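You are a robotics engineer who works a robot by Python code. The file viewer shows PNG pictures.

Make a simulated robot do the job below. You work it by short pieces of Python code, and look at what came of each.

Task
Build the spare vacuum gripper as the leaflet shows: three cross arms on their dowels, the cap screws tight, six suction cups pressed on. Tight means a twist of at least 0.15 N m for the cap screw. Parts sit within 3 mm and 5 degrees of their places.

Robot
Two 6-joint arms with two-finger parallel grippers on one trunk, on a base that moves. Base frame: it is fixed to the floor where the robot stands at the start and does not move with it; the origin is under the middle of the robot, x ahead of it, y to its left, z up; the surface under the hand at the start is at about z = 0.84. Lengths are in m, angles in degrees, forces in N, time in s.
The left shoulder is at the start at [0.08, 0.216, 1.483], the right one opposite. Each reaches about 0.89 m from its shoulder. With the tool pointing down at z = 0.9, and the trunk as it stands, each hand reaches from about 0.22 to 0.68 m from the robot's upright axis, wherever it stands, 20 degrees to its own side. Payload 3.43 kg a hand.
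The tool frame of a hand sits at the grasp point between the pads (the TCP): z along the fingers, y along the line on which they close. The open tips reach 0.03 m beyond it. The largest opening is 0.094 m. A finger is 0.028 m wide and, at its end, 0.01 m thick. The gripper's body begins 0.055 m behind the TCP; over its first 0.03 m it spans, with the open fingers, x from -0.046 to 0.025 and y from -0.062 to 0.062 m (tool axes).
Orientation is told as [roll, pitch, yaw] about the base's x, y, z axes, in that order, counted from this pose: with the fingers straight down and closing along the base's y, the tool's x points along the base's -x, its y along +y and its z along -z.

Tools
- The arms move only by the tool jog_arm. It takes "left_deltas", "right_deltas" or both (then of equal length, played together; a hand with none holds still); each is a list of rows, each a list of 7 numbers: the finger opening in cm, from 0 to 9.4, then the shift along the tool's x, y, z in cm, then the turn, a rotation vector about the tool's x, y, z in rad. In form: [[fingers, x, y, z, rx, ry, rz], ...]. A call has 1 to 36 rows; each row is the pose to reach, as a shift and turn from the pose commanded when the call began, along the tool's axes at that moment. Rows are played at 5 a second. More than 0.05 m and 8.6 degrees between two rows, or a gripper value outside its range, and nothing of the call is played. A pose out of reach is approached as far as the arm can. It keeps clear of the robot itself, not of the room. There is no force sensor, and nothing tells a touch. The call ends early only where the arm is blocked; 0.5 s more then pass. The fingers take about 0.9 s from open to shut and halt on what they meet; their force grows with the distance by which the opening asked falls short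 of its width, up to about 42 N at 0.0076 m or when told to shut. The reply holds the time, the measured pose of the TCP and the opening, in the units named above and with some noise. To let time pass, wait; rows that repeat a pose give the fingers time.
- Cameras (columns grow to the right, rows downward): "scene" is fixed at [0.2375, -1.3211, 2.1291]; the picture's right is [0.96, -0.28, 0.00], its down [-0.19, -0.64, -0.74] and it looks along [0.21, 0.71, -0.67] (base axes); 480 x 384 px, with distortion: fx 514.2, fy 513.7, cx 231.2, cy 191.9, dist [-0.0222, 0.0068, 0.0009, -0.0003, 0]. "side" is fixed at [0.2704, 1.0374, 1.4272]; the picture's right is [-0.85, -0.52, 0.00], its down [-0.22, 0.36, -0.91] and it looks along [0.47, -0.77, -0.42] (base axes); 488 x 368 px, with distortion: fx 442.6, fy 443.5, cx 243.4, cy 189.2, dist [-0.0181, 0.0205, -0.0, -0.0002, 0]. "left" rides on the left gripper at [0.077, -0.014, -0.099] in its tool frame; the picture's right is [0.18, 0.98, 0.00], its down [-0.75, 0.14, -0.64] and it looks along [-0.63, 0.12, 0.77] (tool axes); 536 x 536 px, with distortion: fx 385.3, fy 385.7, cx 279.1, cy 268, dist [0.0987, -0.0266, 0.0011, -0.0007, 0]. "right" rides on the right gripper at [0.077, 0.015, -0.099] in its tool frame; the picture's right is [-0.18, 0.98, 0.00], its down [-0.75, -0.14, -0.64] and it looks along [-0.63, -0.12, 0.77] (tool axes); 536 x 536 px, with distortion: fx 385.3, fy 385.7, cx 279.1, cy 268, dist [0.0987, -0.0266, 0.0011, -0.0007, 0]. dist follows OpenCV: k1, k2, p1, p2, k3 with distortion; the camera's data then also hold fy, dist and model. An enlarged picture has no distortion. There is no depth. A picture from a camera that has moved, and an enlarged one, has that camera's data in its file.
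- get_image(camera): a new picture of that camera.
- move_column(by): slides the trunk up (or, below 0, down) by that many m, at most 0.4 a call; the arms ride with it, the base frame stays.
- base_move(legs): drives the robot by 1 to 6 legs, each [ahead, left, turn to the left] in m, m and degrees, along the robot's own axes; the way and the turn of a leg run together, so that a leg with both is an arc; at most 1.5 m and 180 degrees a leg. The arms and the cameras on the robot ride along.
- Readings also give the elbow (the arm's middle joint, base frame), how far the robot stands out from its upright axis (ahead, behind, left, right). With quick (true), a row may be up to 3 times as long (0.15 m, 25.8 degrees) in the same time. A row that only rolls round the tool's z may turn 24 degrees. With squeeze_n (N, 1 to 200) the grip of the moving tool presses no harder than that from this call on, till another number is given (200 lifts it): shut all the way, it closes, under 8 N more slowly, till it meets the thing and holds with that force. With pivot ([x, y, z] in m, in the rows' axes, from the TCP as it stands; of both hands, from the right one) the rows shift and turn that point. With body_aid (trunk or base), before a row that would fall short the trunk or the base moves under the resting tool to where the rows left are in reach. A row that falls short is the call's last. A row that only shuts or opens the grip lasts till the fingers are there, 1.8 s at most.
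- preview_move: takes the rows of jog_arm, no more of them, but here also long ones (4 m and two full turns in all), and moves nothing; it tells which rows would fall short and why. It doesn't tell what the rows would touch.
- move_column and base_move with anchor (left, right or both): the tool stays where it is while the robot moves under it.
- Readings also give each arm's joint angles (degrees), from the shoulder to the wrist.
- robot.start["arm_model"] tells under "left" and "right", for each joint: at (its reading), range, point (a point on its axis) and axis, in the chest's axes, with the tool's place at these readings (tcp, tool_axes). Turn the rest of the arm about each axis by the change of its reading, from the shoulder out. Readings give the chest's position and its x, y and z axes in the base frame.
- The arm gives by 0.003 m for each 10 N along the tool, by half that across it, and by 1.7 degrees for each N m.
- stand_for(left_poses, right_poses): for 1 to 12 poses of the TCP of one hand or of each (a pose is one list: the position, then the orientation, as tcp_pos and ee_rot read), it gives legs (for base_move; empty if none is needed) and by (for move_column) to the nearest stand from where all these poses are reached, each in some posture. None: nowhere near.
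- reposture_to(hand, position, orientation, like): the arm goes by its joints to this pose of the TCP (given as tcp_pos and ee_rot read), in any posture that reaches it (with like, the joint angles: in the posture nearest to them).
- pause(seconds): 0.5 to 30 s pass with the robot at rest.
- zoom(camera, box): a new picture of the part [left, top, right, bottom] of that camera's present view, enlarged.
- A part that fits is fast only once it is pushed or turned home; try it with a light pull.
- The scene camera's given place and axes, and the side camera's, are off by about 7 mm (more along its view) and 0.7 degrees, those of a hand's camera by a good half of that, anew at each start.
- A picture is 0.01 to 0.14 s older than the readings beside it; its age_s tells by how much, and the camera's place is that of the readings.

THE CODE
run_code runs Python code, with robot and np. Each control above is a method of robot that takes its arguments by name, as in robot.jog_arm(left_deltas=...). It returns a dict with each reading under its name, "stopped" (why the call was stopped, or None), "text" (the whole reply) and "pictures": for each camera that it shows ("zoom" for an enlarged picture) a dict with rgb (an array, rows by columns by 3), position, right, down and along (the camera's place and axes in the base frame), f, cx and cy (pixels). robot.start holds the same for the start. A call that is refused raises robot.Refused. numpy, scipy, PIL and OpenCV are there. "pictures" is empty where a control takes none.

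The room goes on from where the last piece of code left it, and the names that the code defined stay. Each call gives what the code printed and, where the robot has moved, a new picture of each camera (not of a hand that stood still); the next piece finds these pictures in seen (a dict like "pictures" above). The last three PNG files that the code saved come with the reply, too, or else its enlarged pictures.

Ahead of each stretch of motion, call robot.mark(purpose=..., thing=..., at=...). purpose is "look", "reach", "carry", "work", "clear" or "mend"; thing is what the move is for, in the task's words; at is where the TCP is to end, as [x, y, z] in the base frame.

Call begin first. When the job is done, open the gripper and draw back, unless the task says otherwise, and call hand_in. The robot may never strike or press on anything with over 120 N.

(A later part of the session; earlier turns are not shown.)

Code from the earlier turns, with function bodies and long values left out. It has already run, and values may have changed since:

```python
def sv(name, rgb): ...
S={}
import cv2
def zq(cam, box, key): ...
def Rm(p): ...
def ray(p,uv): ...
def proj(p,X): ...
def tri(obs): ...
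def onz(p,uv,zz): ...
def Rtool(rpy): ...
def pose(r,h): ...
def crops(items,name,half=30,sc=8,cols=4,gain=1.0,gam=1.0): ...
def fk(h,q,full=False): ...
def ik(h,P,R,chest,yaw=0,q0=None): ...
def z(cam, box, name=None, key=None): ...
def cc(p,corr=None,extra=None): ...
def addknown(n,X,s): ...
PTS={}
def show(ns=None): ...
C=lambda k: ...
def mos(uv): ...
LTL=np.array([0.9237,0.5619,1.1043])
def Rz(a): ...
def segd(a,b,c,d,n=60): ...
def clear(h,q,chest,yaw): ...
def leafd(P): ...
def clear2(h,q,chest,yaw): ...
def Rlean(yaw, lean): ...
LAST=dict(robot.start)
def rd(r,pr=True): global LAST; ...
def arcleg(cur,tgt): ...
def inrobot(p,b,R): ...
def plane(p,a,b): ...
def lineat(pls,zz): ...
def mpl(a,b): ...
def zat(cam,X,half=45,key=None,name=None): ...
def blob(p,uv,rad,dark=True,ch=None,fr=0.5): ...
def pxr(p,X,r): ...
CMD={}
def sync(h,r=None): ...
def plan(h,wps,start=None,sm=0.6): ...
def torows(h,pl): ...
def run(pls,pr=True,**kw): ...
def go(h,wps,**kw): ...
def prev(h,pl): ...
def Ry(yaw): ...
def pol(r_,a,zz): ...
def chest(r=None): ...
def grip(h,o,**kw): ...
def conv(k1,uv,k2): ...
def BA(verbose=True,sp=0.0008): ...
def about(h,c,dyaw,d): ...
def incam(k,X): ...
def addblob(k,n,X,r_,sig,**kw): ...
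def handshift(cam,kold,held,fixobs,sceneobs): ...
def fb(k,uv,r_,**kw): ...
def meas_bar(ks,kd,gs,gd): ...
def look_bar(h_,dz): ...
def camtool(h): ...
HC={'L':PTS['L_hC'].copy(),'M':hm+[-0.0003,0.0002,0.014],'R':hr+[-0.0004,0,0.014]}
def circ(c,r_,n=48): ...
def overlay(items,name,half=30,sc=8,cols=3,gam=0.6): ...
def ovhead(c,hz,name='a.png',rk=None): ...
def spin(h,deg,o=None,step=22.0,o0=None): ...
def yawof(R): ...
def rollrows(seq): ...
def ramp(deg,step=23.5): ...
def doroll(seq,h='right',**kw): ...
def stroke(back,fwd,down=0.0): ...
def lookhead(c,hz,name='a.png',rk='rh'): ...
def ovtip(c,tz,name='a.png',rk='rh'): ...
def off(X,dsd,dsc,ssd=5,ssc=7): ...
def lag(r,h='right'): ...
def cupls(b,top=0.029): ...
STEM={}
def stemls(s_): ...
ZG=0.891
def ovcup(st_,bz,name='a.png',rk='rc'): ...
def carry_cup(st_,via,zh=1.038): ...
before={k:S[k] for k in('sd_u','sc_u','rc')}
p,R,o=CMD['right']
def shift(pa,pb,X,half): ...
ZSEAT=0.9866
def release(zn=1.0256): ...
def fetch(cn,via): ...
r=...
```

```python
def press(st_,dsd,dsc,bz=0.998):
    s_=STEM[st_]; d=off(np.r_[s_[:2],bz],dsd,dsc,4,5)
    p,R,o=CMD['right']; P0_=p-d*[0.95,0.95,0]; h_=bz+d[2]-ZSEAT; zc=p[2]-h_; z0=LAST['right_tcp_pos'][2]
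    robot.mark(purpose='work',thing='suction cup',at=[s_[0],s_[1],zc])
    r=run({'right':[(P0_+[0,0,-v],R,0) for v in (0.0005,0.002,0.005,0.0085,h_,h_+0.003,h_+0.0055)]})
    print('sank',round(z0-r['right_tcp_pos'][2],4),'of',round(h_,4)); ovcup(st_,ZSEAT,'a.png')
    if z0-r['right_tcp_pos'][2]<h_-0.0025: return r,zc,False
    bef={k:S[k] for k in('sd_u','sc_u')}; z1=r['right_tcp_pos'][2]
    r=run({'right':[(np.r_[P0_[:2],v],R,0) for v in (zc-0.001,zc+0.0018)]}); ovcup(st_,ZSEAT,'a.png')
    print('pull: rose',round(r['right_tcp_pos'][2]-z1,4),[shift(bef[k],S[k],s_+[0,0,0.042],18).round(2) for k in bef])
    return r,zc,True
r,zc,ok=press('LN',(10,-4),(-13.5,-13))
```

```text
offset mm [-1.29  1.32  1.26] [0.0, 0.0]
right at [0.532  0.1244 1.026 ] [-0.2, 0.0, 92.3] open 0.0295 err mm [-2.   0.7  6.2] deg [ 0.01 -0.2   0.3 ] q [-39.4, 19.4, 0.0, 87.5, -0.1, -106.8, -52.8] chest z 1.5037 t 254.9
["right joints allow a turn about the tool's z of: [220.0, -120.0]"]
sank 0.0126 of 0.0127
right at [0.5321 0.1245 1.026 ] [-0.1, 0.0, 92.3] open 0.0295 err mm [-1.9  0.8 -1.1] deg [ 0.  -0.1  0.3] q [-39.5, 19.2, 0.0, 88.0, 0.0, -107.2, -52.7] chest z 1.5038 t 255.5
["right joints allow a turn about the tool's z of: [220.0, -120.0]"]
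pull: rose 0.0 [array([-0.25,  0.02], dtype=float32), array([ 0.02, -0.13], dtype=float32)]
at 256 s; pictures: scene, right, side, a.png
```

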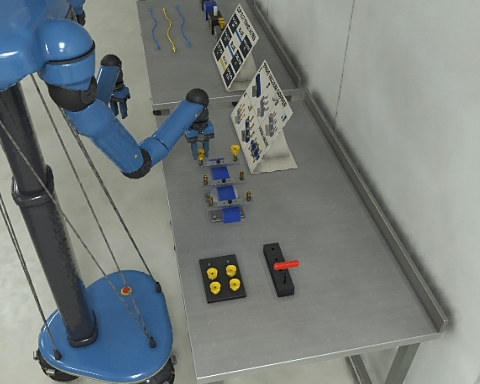

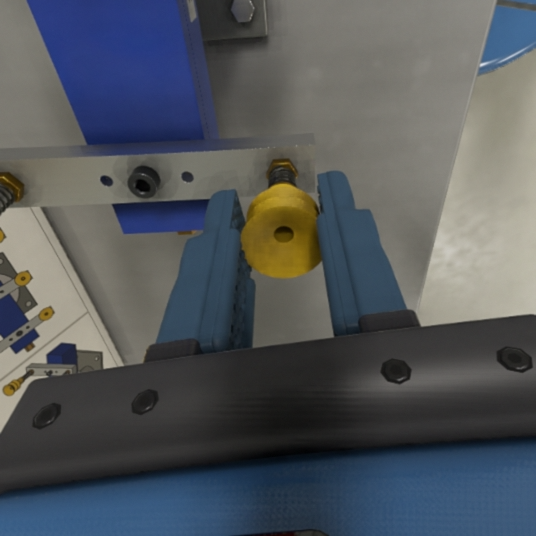

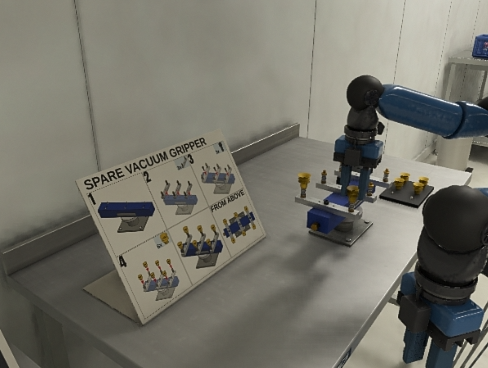

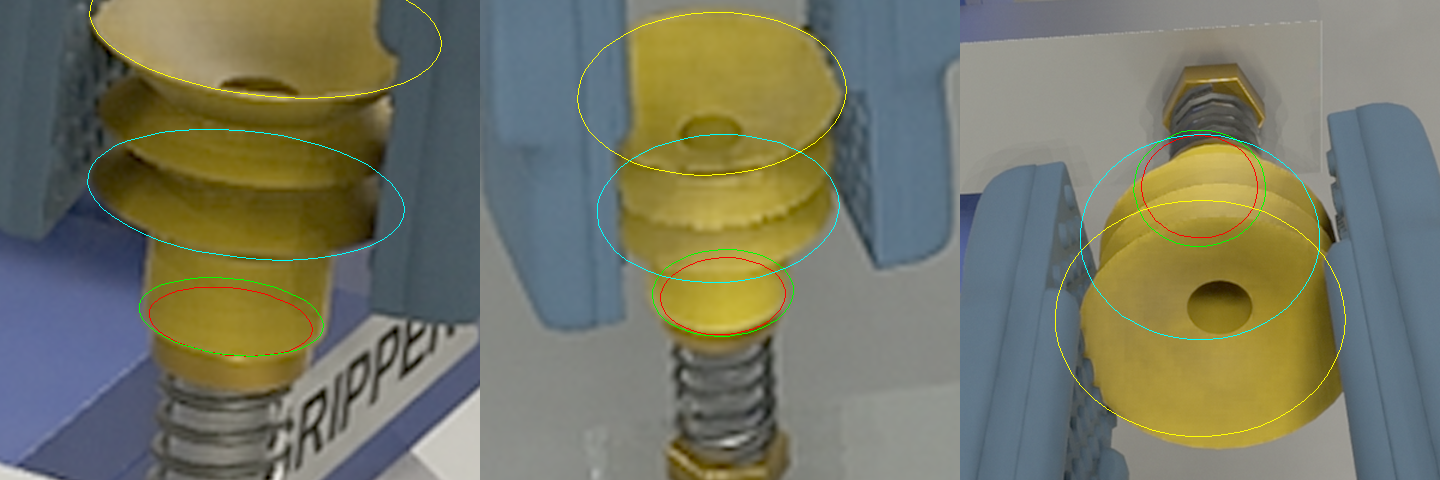

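```python
r=release(zc); print(r['right_opening'])
r=fetch('cupFM',[[0.525,-0.15,1.035]])
if r and 0.026<r['right_opening']<0.032:
    r=carry_cup('MF',[[0.55,-0.22,1.005],[0.585,-0.11,1.035],[0.628,-0.025,1.041]]); ovcup('MF',0.998)
```

```text
0.0443
17 every row is in reach [[0.534, 0.117, 1.03], [0.535, 0.096, 1.035], [0.535, 0.063, 1.038], [0.533, 0.025, 1.037], [0.532, -0.014, 1.037], [0.53, -0.052, 1.036], [0.528, -0.091, 1.036], [0.526, -0.13, 1.035], [0.525, -0.166, 1.026], [0.524, -0.2, 1.007], [0.523, -0.234, 0.988], [0.522, -0.268, 0.97], [0.521, -0.299, 0.95], [0.52, -0.312, 0.929], [0.519, -0.315, 0.911], [0.519, -0.315, 0.897], [0.519, -0.315, 0.891]]
right at [ 0.5198 -0.3165  0.8915] [0.1, 0.1, 85.1] open 0.0443 err mm [ 0.5 -1.   0.5] deg [-0.09  0.11  0.1 ] q [22.2, 3.7, 0.0, 84.3, 0.0, -88.1, -107.1] chest z 1.504 t 260.3
["right joints allow a turn about the tool's z of: [280.0, -60.0]"]
right at [ 0.5196 -0.3163  0.8919] [0.1, 0.1, 85.1] open 0.0296 err mm [ 0.3 -0.8  0.9] deg [-0.09  0.11  0.1 ] q [22.2, 3.6, 0.0, 84.4, 0.0, -88.1, -107.0] chest z 1.504 t 261.5
["right joints allow a turn about the tool's z of: [280.0, -60.0]"]
14 every row is in reach [[0.519, -0.315, 0.9], [0.52, -0.315, 0.918], [0.523, -0.303, 0.939], [0.532, -0.276, 0.962], [0.542, -0.246, 0.985], [0.552, -0.215, 1.004], [0.563, -0.181, 1.016], [0.574, -0.145, 1.025], [0.586, -0.11, 1.034], [0.602, -0.076, 1.037], [0.619, -0.042, 1.04], [0.634, -0.017, 1.04], [0.645, -0.002, 1.039], [0.65, 0.005, 1.038]]
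right at [0.6502 0.0052 1.0382] [0.1, 0.1, 91.9] open 0.0296 err mm [-0.2  0.5  0.2] deg [-0.1  0.1 -0.1] q [-20.5, 26.7, 0.0, 78.6, 0.0, -105.4, -71.4] chest z 1.504 t 264.9
["right joints allow a turn about the tool's z of: [240.0, -100.0]"]
at 265 s; pictures: scene, right, side, b.png, a.png
```

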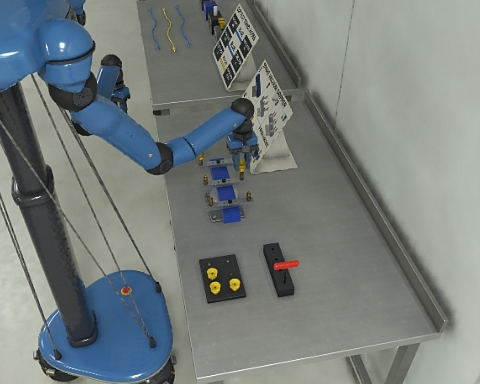

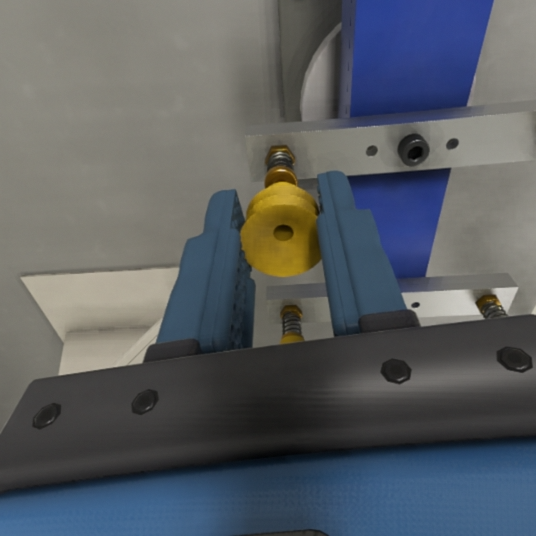

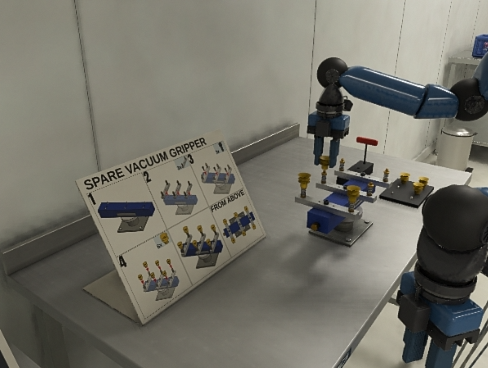

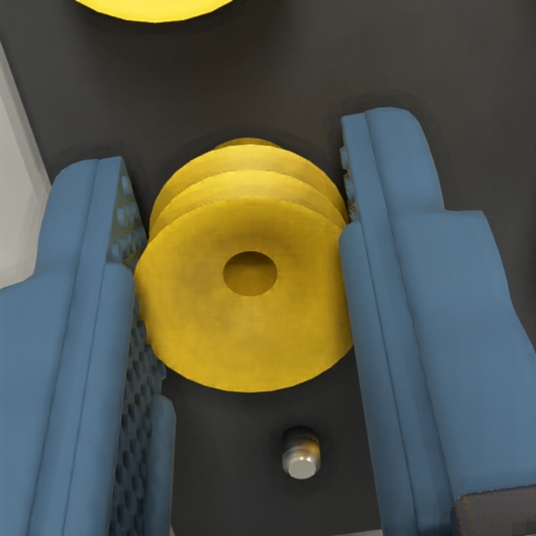

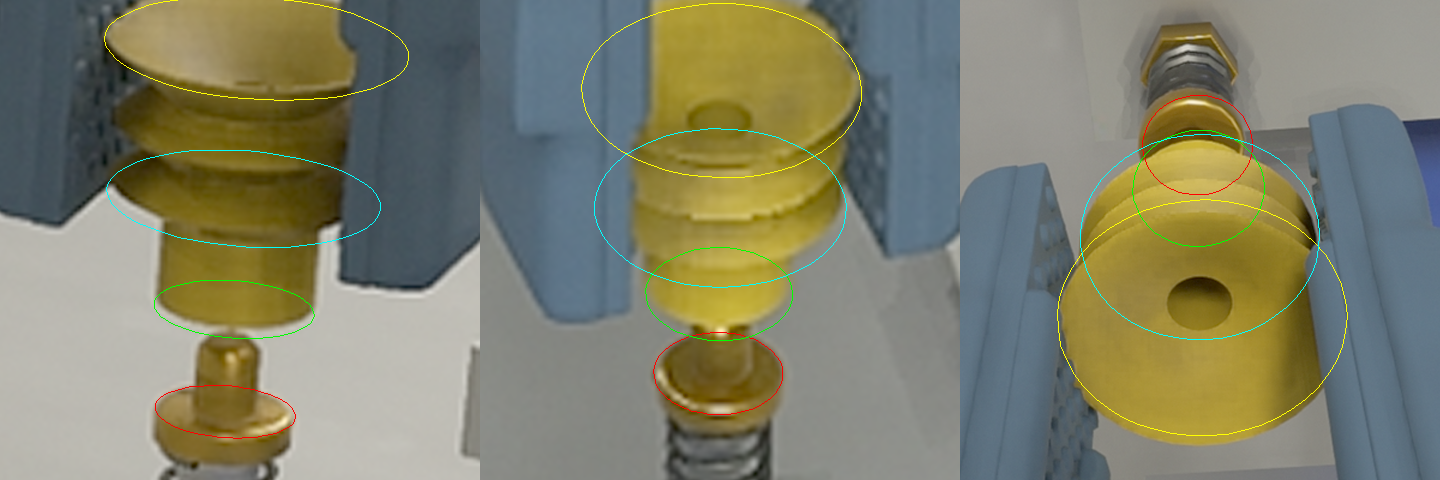

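```python
r,zc,ok=press('MF',(2,-11),(-3,-14))
import shutil; shutil.copy('a.png','c.png')
if ok:
    r=release(zc); print(r['right_opening'])
    r=fetch('cupNM',[[0.56,-0.15,1.035]])
    if r and 0.026<r['right_opening']<0.032:
        r=carry_cup('MN',[[0.465,-0.23,0.995],[0.468,-0.12,1.03],[0.495,-0.025,1.039]],zh=1.037); ovcup('MN',0.998)
```

```text
offset mm [-0.27  0.62  1.59] [0.0001, 0.0001]
right at [0.6507 0.004  1.0259] [-0.2, 0.0, 91.9] open 0.0296 err mm [ 0.  -0.1  6.4] deg [ 0.01 -0.2  -0.1 ] q [-20.3, 26.5, 0.0, 76.4, 0.0, -102.8, -71.5] chest z 1.5041 t 266.4
["right joints allow a turn about the tool's z of: [240.0, -100.0]"]
sank 0.0123 of 0.013
right at [0.6507 0.004  1.0259] [-0.1, 0.0, 91.9] open 0.0296 err mm [ 0.  -0.1 -0.9] deg [ 0.  -0.1 -0.1] q [-20.4, 26.2, 0.0, 77.1, 0.0, -103.2, -71.5] chest z 1.5026 t 267.0
["right joints allow a turn about the tool's z of: [240.0, -100.0]"]
pull: rose 0.0 [array([-0.01, -0.12], dtype=float32), array([0.11, 0.01], dtype=float32)]
0.0446
15 every row is in reach [[0.651, -0.002, 1.029], [0.651, -0.024, 1.035], [0.643, -0.055, 1.038], [0.618, -0.085, 1.037], [0.591, -0.115, 1.036], [0.566, -0.144, 1.034], [0.544, -0.174, 1.021], [0.524, -0.204, 1.004], [0.504, -0.234, 0.987], [0.484, -0.264, 0.97], [0.466, -0.292, 0.952], [0.46, -0.306, 0.93], [0.46, -0.31, 0.911], [0.46, -0.311, 0.897], [0.46, -0.311, 0.891]]
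right at [ 0.4599 -0.3122  0.8907] [-0.1, -0.3, 85.5] open 0.0446 err mm [ 0.3 -1.6 -0.3] deg [ 0.29 -0.12  0.5 ] q [25.5, -5.3, 0.0, 94.3, 0.2, -89.0, -110.8] chest z 1.5036 t 271.2
["right joints allow a turn about the tool's z of: [280.0, -60.0]"]
right at [ 0.4601 -0.312   0.891 ] [-0.1, -0.3, 85.5] open 0.0294 err mm [ 0.5 -1.4  0. ] deg [ 0.29 -0.12  0.5 ] q [25.5, -5.3, 0.0, 94.2, 0.1, -88.9, -110.8] chest z 1.5036 t 272.2
["right joints allow a turn about the tool's z of: [280.0, -60.0]"]
14 every row is in reach [[0.46, -0.311, 0.9], [0.46, -0.31, 0.918], [0.46, -0.298, 0.94], [0.462, -0.27, 0.963], [0.464, -0.239, 0.986], [0.466, -0.205, 1.003], [0.467, -0.169, 1.015], [0.468, -0.132, 1.026], [0.475, -0.095, 1.032], [0.486, -0.059, 1.036], [0.496, -0.026, 1.038], [0.508, -0.006, 1.038], [0.519, 0.008, 1.037], [0.524, 0.015, 1.037]]
right at [0.5226 0.0146 1.0369] [0.1, 0.1, 92.1] open 0.0294 err mm [-1.1 -0.7 -0.1] deg [-0.1  0.1  0.1] q [-28.2, 9.2, 0.0, 104.1, -0.1, -113.4, -63.9] chest z 1.5036 t 275.6
["right joints allow a turn about the tool's z of: [230.0, -100.0]"]
at 276 s; pictures: scene, right, side, c.png, b.png, a.png
```

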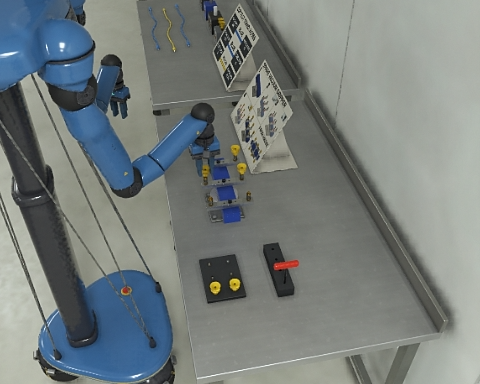

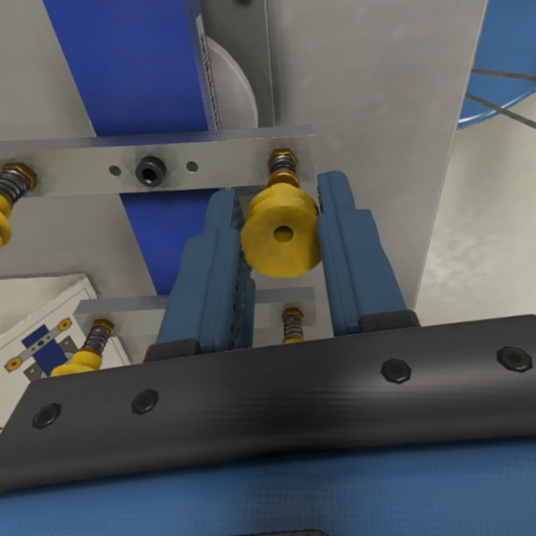

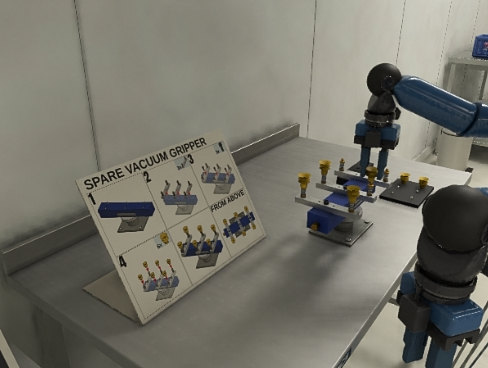

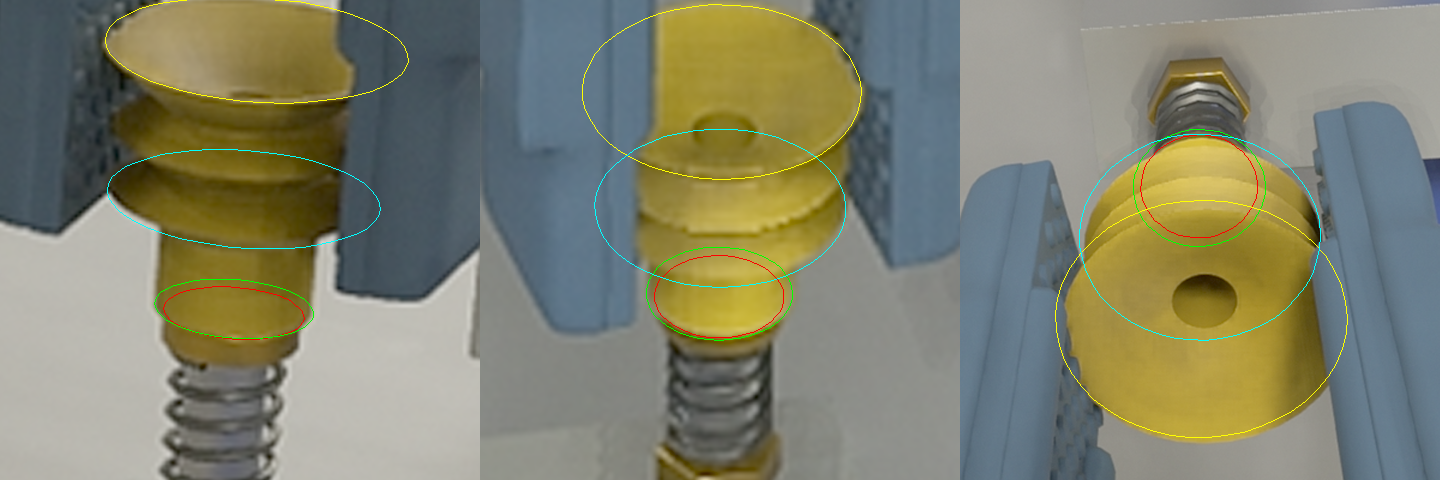

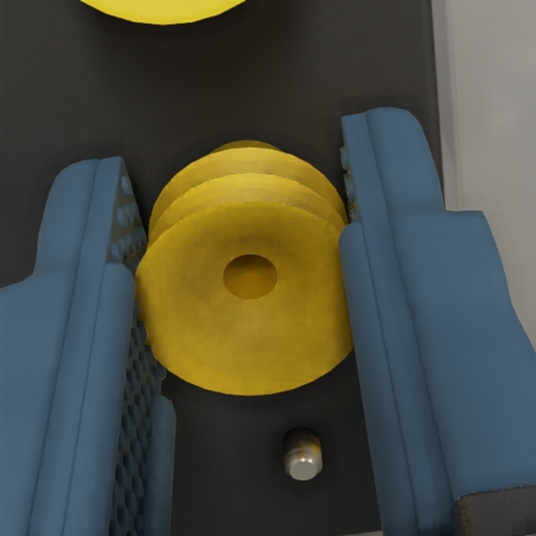

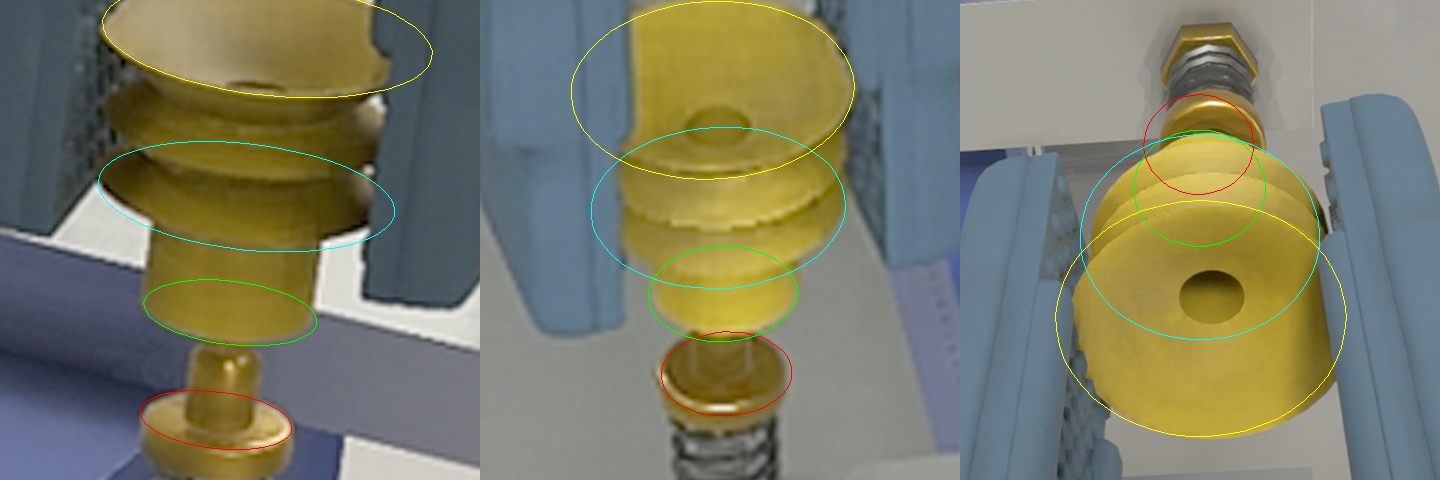

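```python
r,zc,ok=press('MN',(-2.5,-2),(3,-6))
shutil.copy('a.png','c.png')
if ok:
    r=release(zc); print(r['right_opening'])
    r=fetch('cupFR',[[0.52,-0.15,1.033]])
    if r and 0.026<r['right_opening']<0.032:
        r=carry_cup('RF',[[0.55,-0.27,1.0],[0.61,-0.16,1.038]],zh=1.037); ovcup('RF',0.998)
```

```text
offset mm [0.33 0.41 0.38] [0.0002, 0.0002]
right at [0.5233 0.016  1.0262] [-0.1, 0.0, 92.2] open 0.0294 err mm [-0.1  1.   6.5] deg [ 0.  -0.1  0.2] q [-28.2, 8.7, 0.0, 102.4, 0.0, -111.1, -63.9] chest z 1.5043 t 277.2
["right joints allow a turn about the tool's z of: [230.0, -100.0]"]
sank 0.0107 of 0.0118
right at [0.5234 0.016  1.0262] [0.1, 0.1, 92.2] open 0.0294 err mm [ 0.   1.  -0.8] deg [-0.1  0.1  0.2] q [-28.2, 8.5, 0.0, 102.8, 0.0, -111.4, -63.9] chest z 1.5027 t 277.8
["right joints allow a turn about the tool's z of: [230.0, -100.0]"]
pull: rose 0.0 [array([-0.03, -0.04], dtype=float32), array([ 0.04, -0.04], dtype=float32)]
0.0444
16 every row is in reach [[0.524, 0.009, 1.029], [0.524, -0.011, 1.035], [0.525, -0.042, 1.037], [0.523, -0.079, 1.036], [0.522, -0.116, 1.034], [0.52, -0.153, 1.03], [0.519, -0.188, 1.018], [0.519, -0.222, 1.004], [0.518, -0.257, 0.99], [0.518, -0.292, 0.977], [0.517, -0.326, 0.963], [0.517, -0.356, 0.947], [0.515, -0.367, 0.927], [0.515, -0.37, 0.91], [0.515, -0.37, 0.897], [0.515, -0.37, 0.891]]
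right at [ 0.516  -0.3705  0.8927] [0.1, 0.1, 85.2] open 0.0444 err mm [ 1.3 -0.3  1.7] deg [-0.09  0.11  0.2 ] q [29.7, 6.9, 0.0, 80.5, -0.1, -87.4, -114.8] chest z 1.5037 t 282.2
["right joints allow a turn about the tool's z of: [280.0, -50.0]"]
right at [ 0.5164 -0.3706  0.8927] [0.1, 0.2, 85.2] open 0.0298 err mm [ 1.7 -0.4  1.7] deg [-0.19  0.12  0.2 ] q [29.7, 7.0, 0.0, 80.4, -0.2, -87.4, -114.8] chest z 1.5037 t 282.9
["right joints allow a turn about the tool's z of: [280.0, -50.0]"]
13 every row is in reach [[0.515, -0.37, 0.9], [0.515, -0.369, 0.918], [0.519, -0.357, 0.939], [0.53, -0.328, 0.96], [0.54, -0.298, 0.981], [0.553, -0.266, 1.0], [0.57, -0.234, 1.012], [0.587, -0.202, 1.024], [0.604, -0.17, 1.034], [0.617, -0.147, 1.038], [0.628, -0.128, 1.037], [0.637, -0.113, 1.037], [0.641, -0.105, 1.037]]
right at [ 0.6411 -0.1032  1.0361] [0.1, 0.2, 92.1] open 0.0295 err mm [ 0.   1.8 -0.9] deg [-0.2   0.09  0.1 ] q [-8.4, 20.7, 0.0, 87.6, -0.2, -108.5, -83.6] chest z 1.5037 t 285.9
["right joints allow a turn about the tool's z of: [250.0, -80.0]"]
at 286 s; pictures: scene, right, side, c.png, b.png, a.png
```

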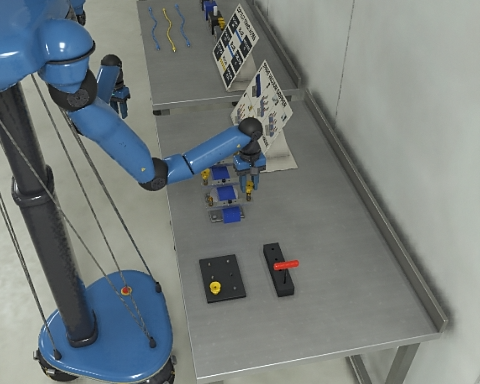

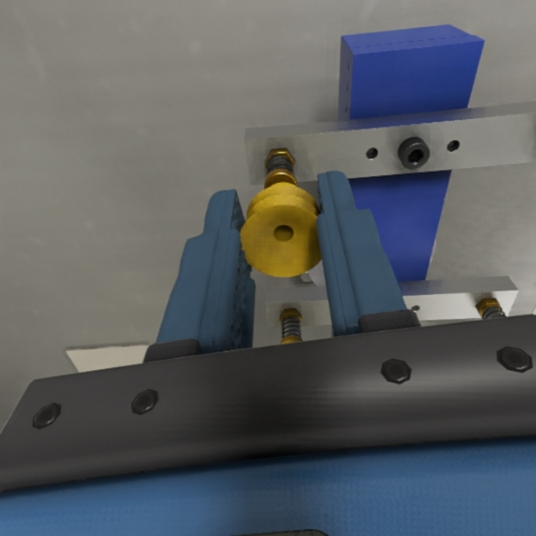

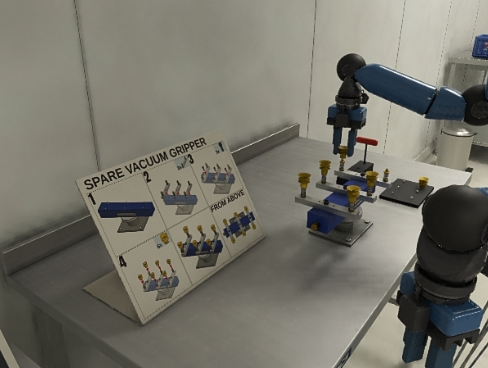

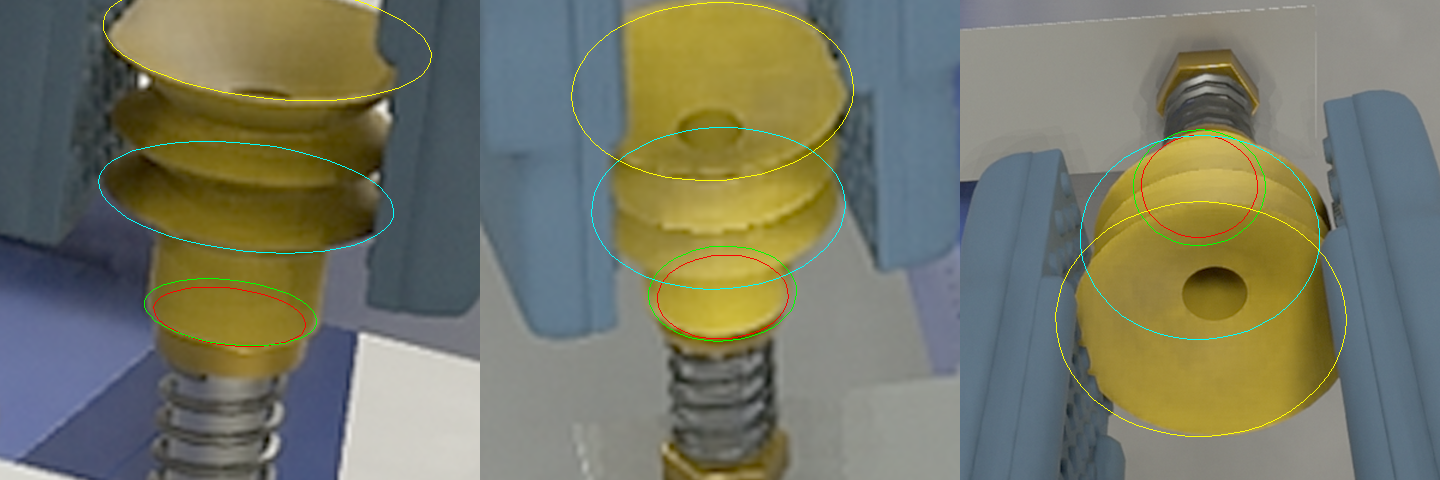

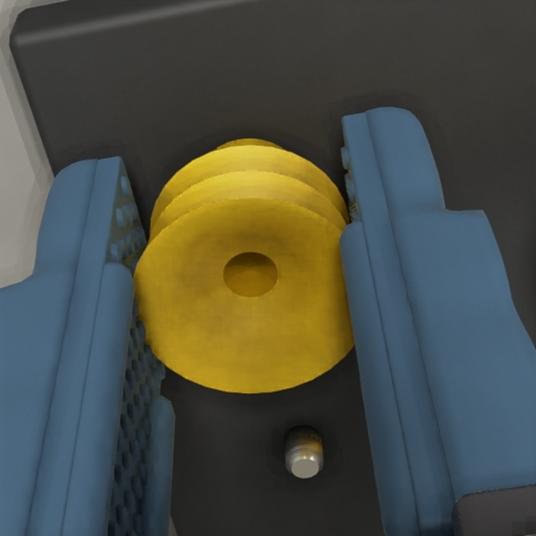

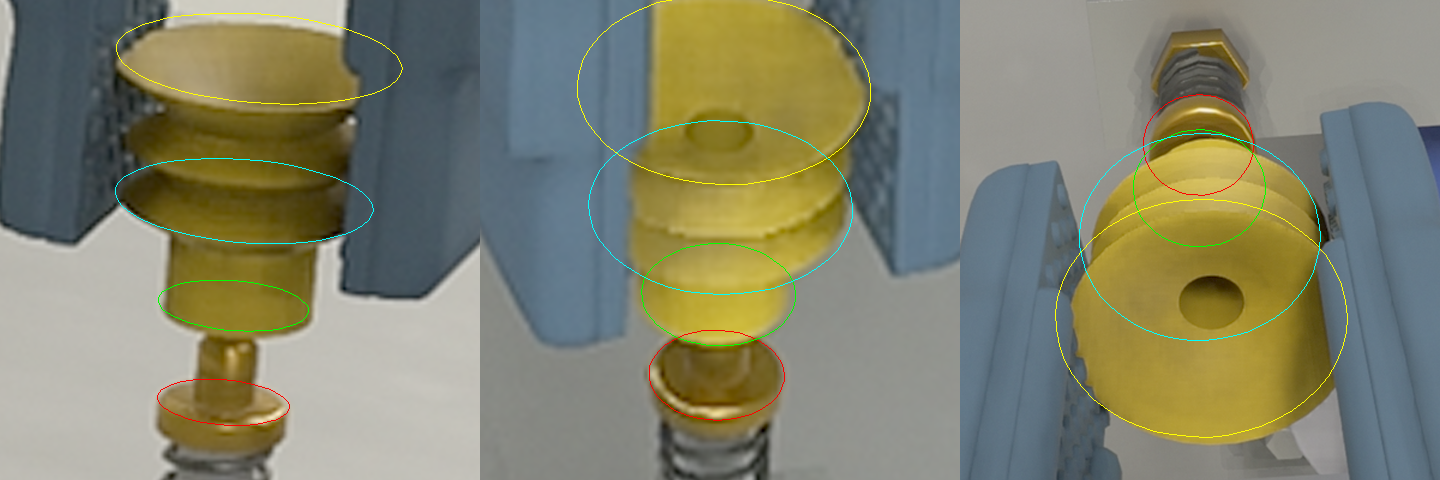

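```python
r,zc,ok=press('RF',(5,7),(-3,1))
shutil.copy('a.png','c.png')
if ok:
    r=release(zc); print(r['right_opening'])
    r=fetch('cupNR',[[0.56,-0.235,1.015]])
    if r and 0.026<r['right_opening']<0.032:
        r=carry_cup('RN',[[0.47,-0.27,0.995],[0.497,-0.155,1.036]],zh=1.0365)
        if r: ovcup('RN',0.998)
```

```text
offset mm [-0.5   0.29 -0.5 ] [0.0003, 0.0003]
right at [ 0.6408 -0.1059  1.0259] [-0.4, 0.2, 92.0] open 0.0295 err mm [-0.7 -0.6  5.3] deg [-0.19 -0.41  0.  ] q [-8.3, 20.3, 0.0, 86.0, -0.2, -106.0, -83.7] chest z 1.5029 t 287.5
["right joints allow a turn about the tool's z of: [250.0, -80.0]"]
sank 0.0102 of 0.0109
right at [ 0.641 -0.106  1.026] [-0.1, 0.1, 92.1] open 0.0295 err mm [-0.5 -0.7 -1.9] deg [-0.1 -0.1  0.1] q [-8.4, 20.1, 0.0, 86.6, -0.2, -106.5, -83.6] chest z 1.5035 t 288.1
["right joints allow a turn about the tool's z of: [250.0, -80.0]"]
pull: rose 0.0001 [array([-0.05, -0.  ], dtype=float32), array([0.07, 0.06], dtype=float32)]
0.0445
14 every row is in reach [[0.642, -0.112, 1.03], [0.642, -0.134, 1.035], [0.634, -0.163, 1.035], [0.608, -0.189, 1.028], [0.58, -0.216, 1.02], [0.554, -0.243, 1.01], [0.53, -0.27, 0.996], [0.506, -0.297, 0.981], [0.482, -0.324, 0.966], [0.461, -0.349, 0.95], [0.456, -0.361, 0.929], [0.455, -0.365, 0.911], [0.455, -0.365, 0.897], [0.455, -0.365, 0.891]]
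right at [ 0.455  -0.3648  0.8915] [0.0, 0.1, 85.1] open 0.0445 err mm [0.1 0.4 0.5] deg [-0.1   0.01  0.1 ] q [34.0, -1.9, 0.0, 90.7, -0.1, -88.8, -118.9] chest z 1.5036 t 292.2
["right joints allow a turn about the tool's z of: [290.0, -50.0]"]
right at [ 0.4553 -0.3647  0.892 ] [0.0, 0.1, 85.1] open 0.0294 err mm [0.4 0.5 1. ] deg [-0.1   0.01  0.1 ] q [33.9, -1.9, 0.0, 90.8, -0.1, -88.9, -118.9] chest z 1.5036 t 293.2
["right joints allow a turn about the tool's z of: [290.0, -50.0]"]
13 every row is in reach [[0.455, -0.365, 0.899], [0.455, -0.365, 0.917], [0.457, -0.353, 0.937], [0.461, -0.325, 0.958], [0.466, -0.295, 0.978], [0.472, -0.263, 0.996], [0.48, -0.229, 1.01], [0.488, -0.195, 1.022], [0.495, -0.163, 1.032], [0.502, -0.139, 1.036], [0.507, -0.119, 1.036], [0.512, -0.102, 1.036], [0.514, -0.094, 1.036]]
right at [ 0.514  -0.094   1.0373] [-0.2, 0.3, 91.8] open 0.0294 err mm [-0.3  0.4  0.8] deg [-0.29 -0.21 -0.2 ] q [-13.2, 1.7, 0.0, 113.1, -0.3, -114.7, -78.8] chest z 1.5036 t 296.3
["right joints allow a turn about the tool's z of: [250.0, -90.0]"]
at 296 s; pictures: scene, right, side, c.png, b.png, a.png
```

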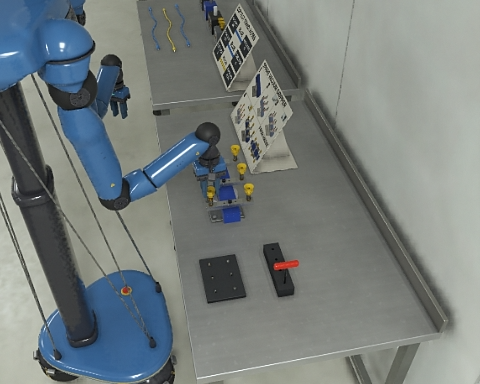

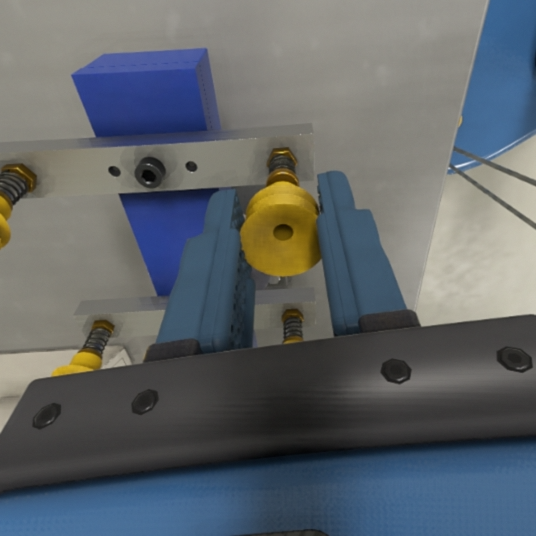

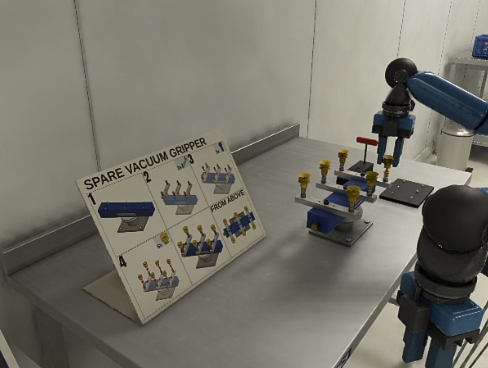

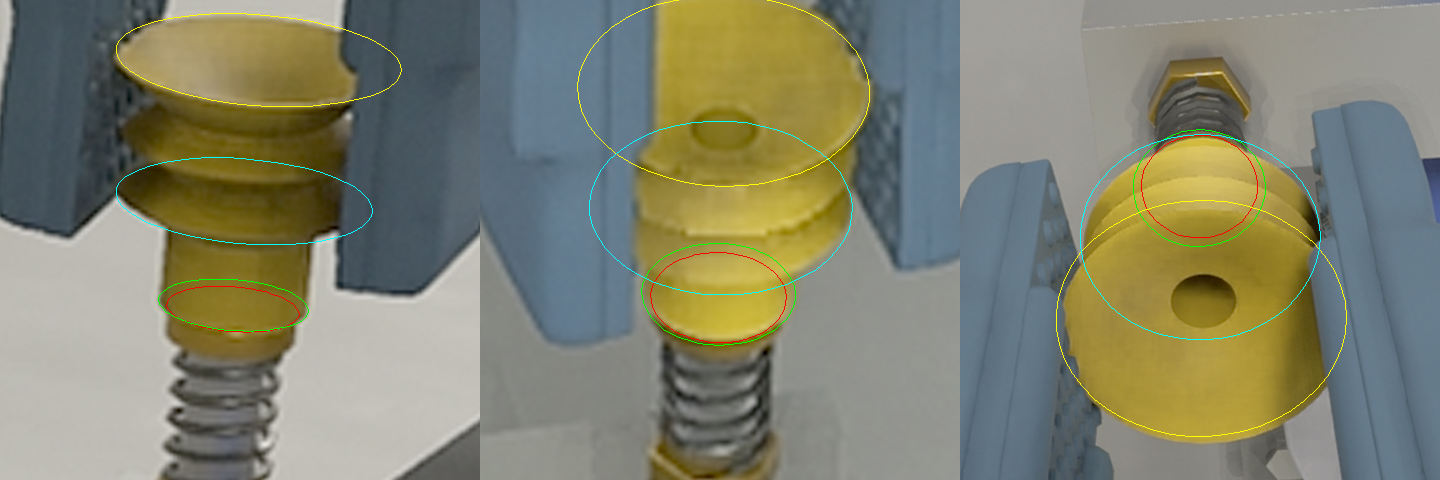

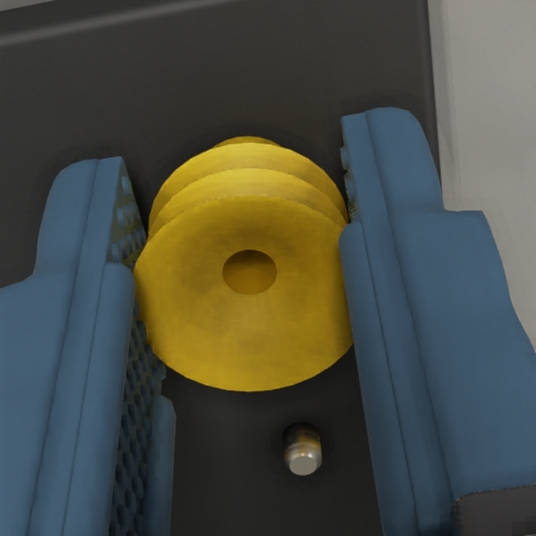

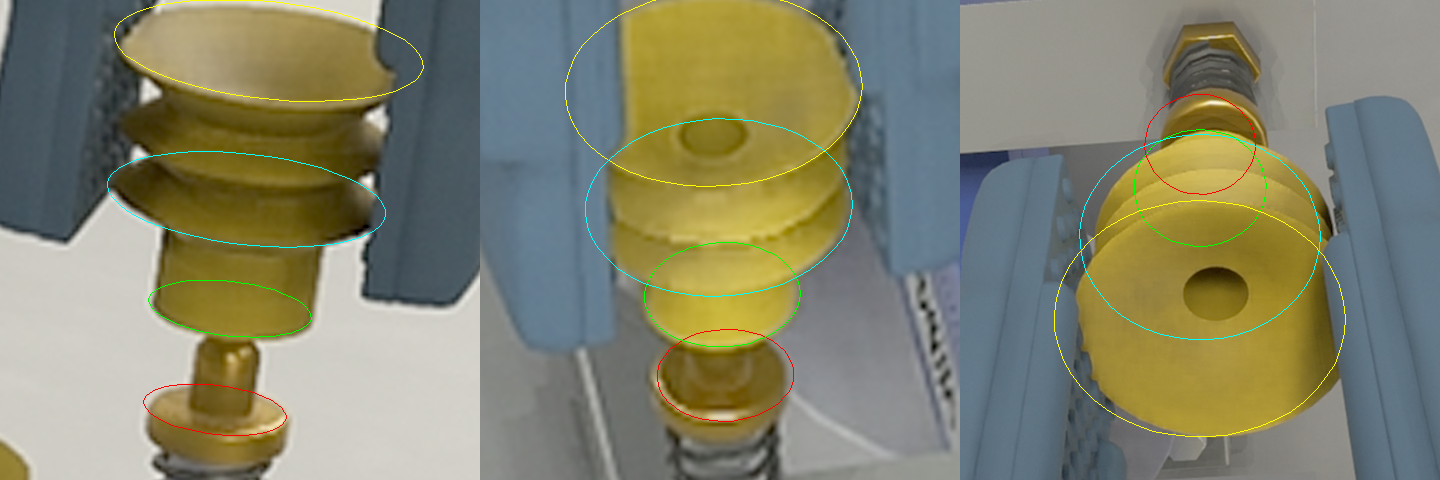

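```python
r,zc,ok=press('RN',(0.5,0),(2.5,1))
if ok:
    r=release(zc); p,R,o=CMD['right']
    end=[0.44,-0.30,1.025]
    robot.mark(purpose='clear',thing='suction cup',at=end)
    wps=[(np.r_[(p+0.012*R[:,0])[:2],1.032],R,4.4,0.02),(np.r_[(p+0.055*R[:,0])[:2],1.033],R,4.4,0.032),(end,Ry(55),9.4)]
    pl=plan('right',wps,sm=0.4); t=prev('right',pl); print(len(pl),t)
    if t.startswith('every'): r=run({'right':pl})
    allp=[s_+[0,0,0.04] for s_ in STEM.values()]
    zat('side',allp,50,'sd_f','b.png'); zat('scene',allp,45,'sc_f','c.png')
```

```text
offset mm [ 0.11 -0.24 -0.04] [0.0001, 0.0001]
right at [ 0.5143 -0.0955  1.0256] [-0.3, 0.2, 91.9] open 0.0294 err mm [ 0.1 -1.4  6. ] deg [-0.19 -0.31 -0.1 ] q [-13.2, 1.2, 0.0, 111.5, -0.3, -112.5, -78.8] chest z 1.5032 t 297.8
["right joints allow a turn about the tool's z of: [250.0, -90.0]"]
sank 0.0117 of 0.0114
right at [ 0.5144 -0.0955  1.0256] [-0.1, 0.2, 91.9] open 0.0294 err mm [ 0.2 -1.4 -1.3] deg [-0.2  -0.11 -0.1 ] q [-13.2, 1.1, 0.0, 111.8, -0.3, -112.9, -78.7] chest z 1.5038 t 298.4
["right joints allow a turn about the tool's z of: [250.0, -90.0]"]
pull: rose 0.0 [array([ 0.15, -0.06], dtype=float32), array([ 0.04, -0.08], dtype=float32)]
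9 every row is in reach
right at [ 0.4415 -0.3013  1.0261] [-0.3, 0.2, 55.2] open 0.0932 err mm [ 1.5 -1.3  1.1] deg [-0.34 -0.13  0.2 ] q [25.2, -7.4, 0.0, 120.6, -0.2, -113.0, -80.4] chest z 1.5041 t 301.6
["right joints allow a turn about the tool's z of: [250.0, -90.0]"]
at 302 s; pictures: scene, right, side, a.png, b.png, c.png
```

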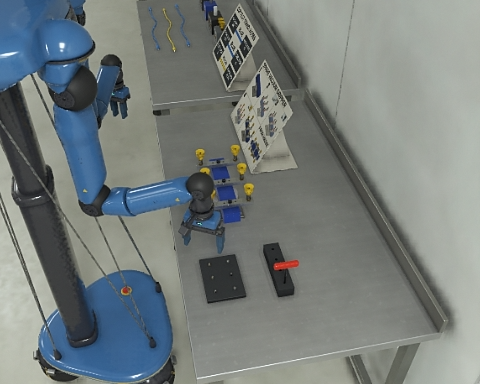

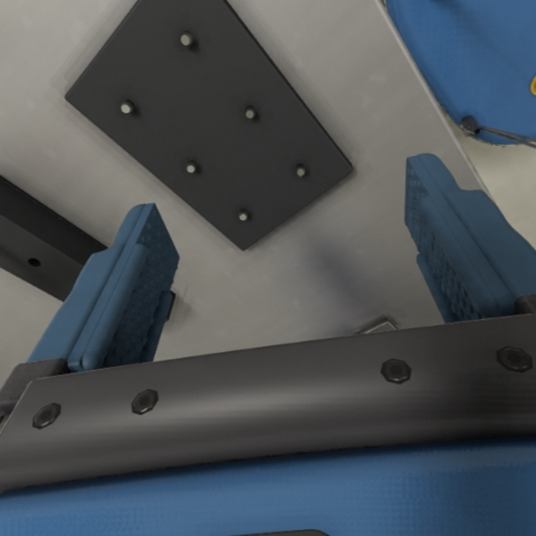

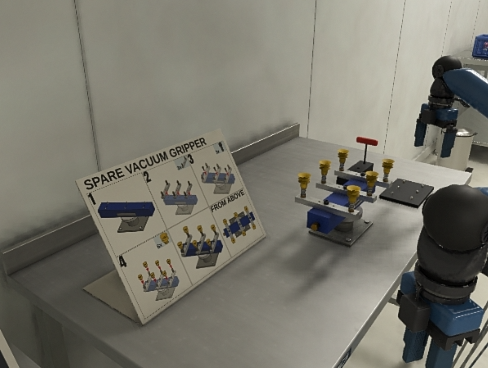

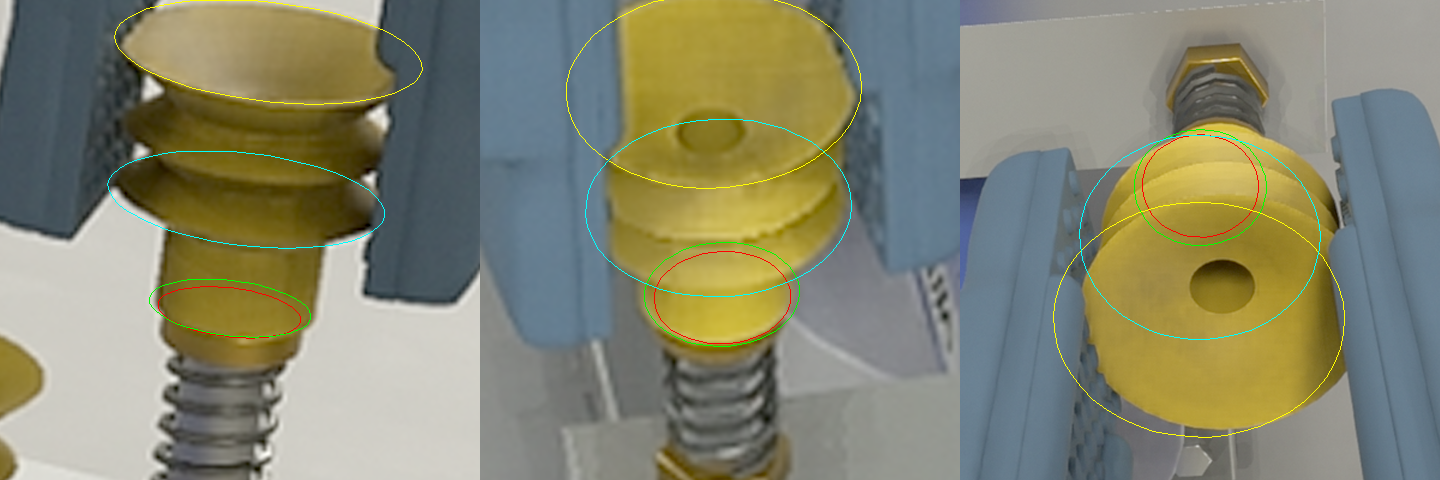

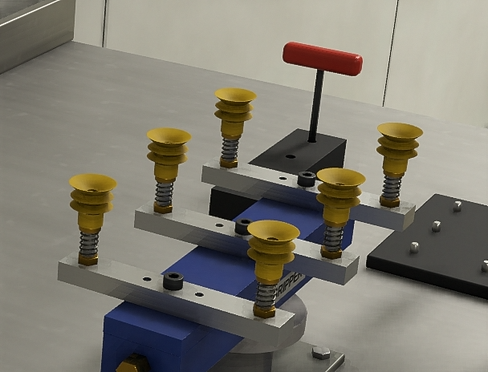

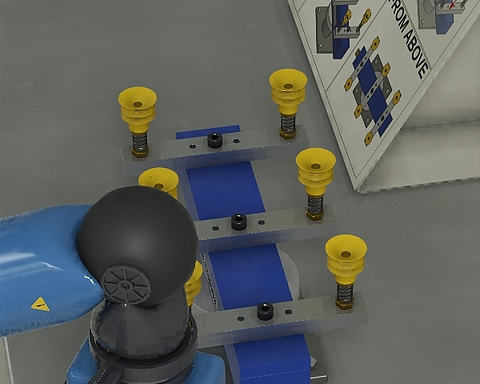

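```python
items=[]
for n,s_ in STEM.items():
    zat('side',[s_+[0,0,0.04]],40,'f'+n); b=np.r_[s_[:2],ZSEAT]
    items.append(('f'+n,b+[0,0,0.012],[circ(b,0.0085),circ(b+[0,0,0.030],0.016)],2.6))
overlay(items,'a.png',half=22,sc=8,cols=3)
items=[]
for cam in('side','scene'):
    for n,c_ in HC.items():
        zat(cam,[c_],40,'g'+cam+n); items.append(('g'+cam+n,c_+[0,0,0.004],[circ(c_,0.0065),circ(c_+[0,0,0.008],0.0065)],6))
overlay(items,'b.png',half=18,sc=8,cols=3)
a=z('side',[55,160,135,220]); b=z('scene',[255,238,335,302])
print('leaflet shift px',shift(S['sd_TL'],a,LTL,60),'key shift px',shift(S['sc_block'],b,(PTS['key_endfar']+PTS['key_endnear'])/2+[0.025,0,0],25))
```

```text
leaflet shift px [-0.0345 -0.0013] key shift px [ 0.0175 -0.0314]
at 302 s; pictures: a.png, b.png
```

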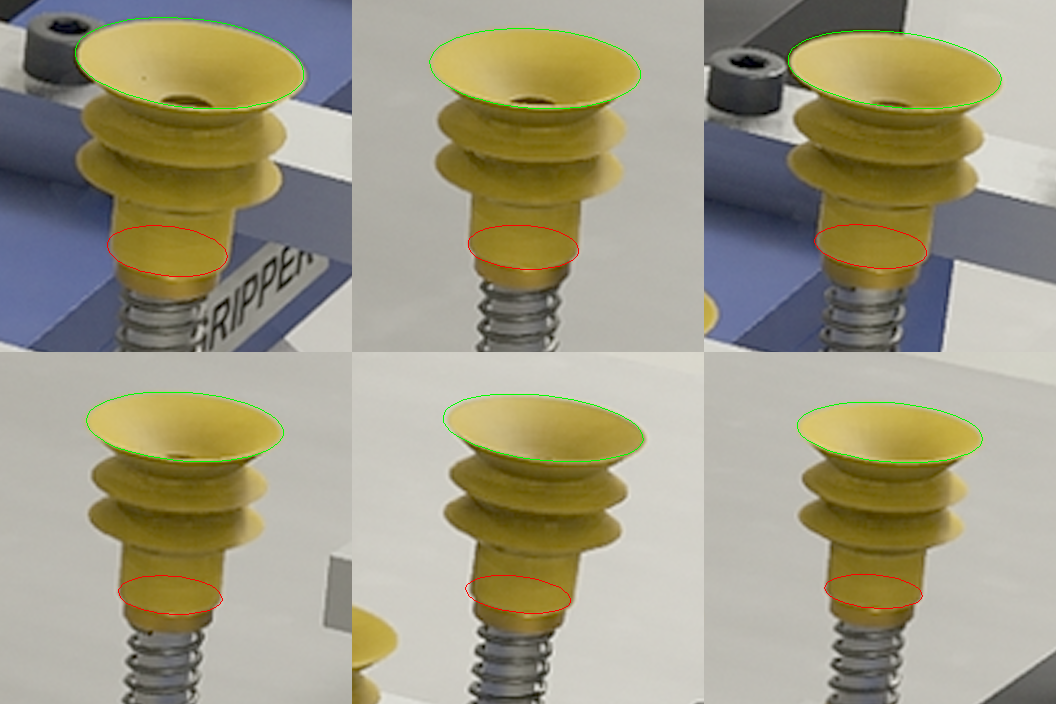

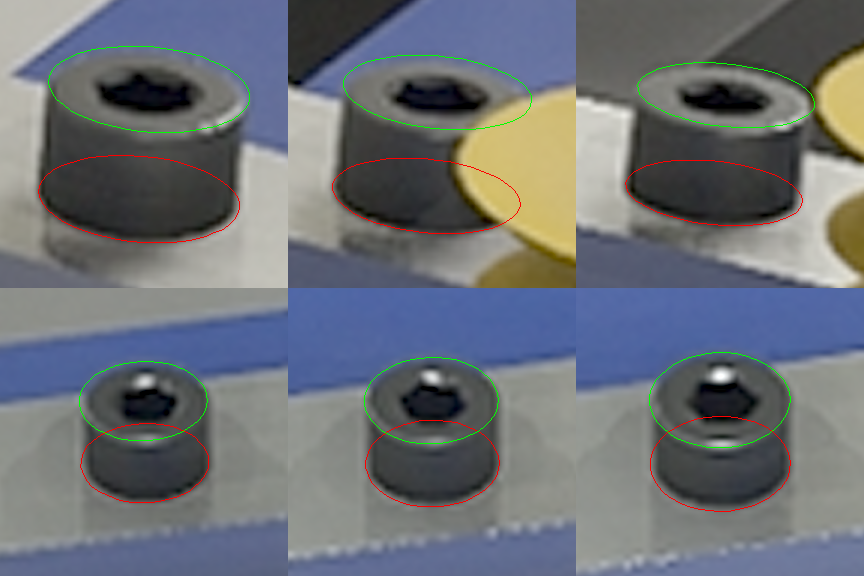

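Request:
hand_in()

```text
Handed in.
```

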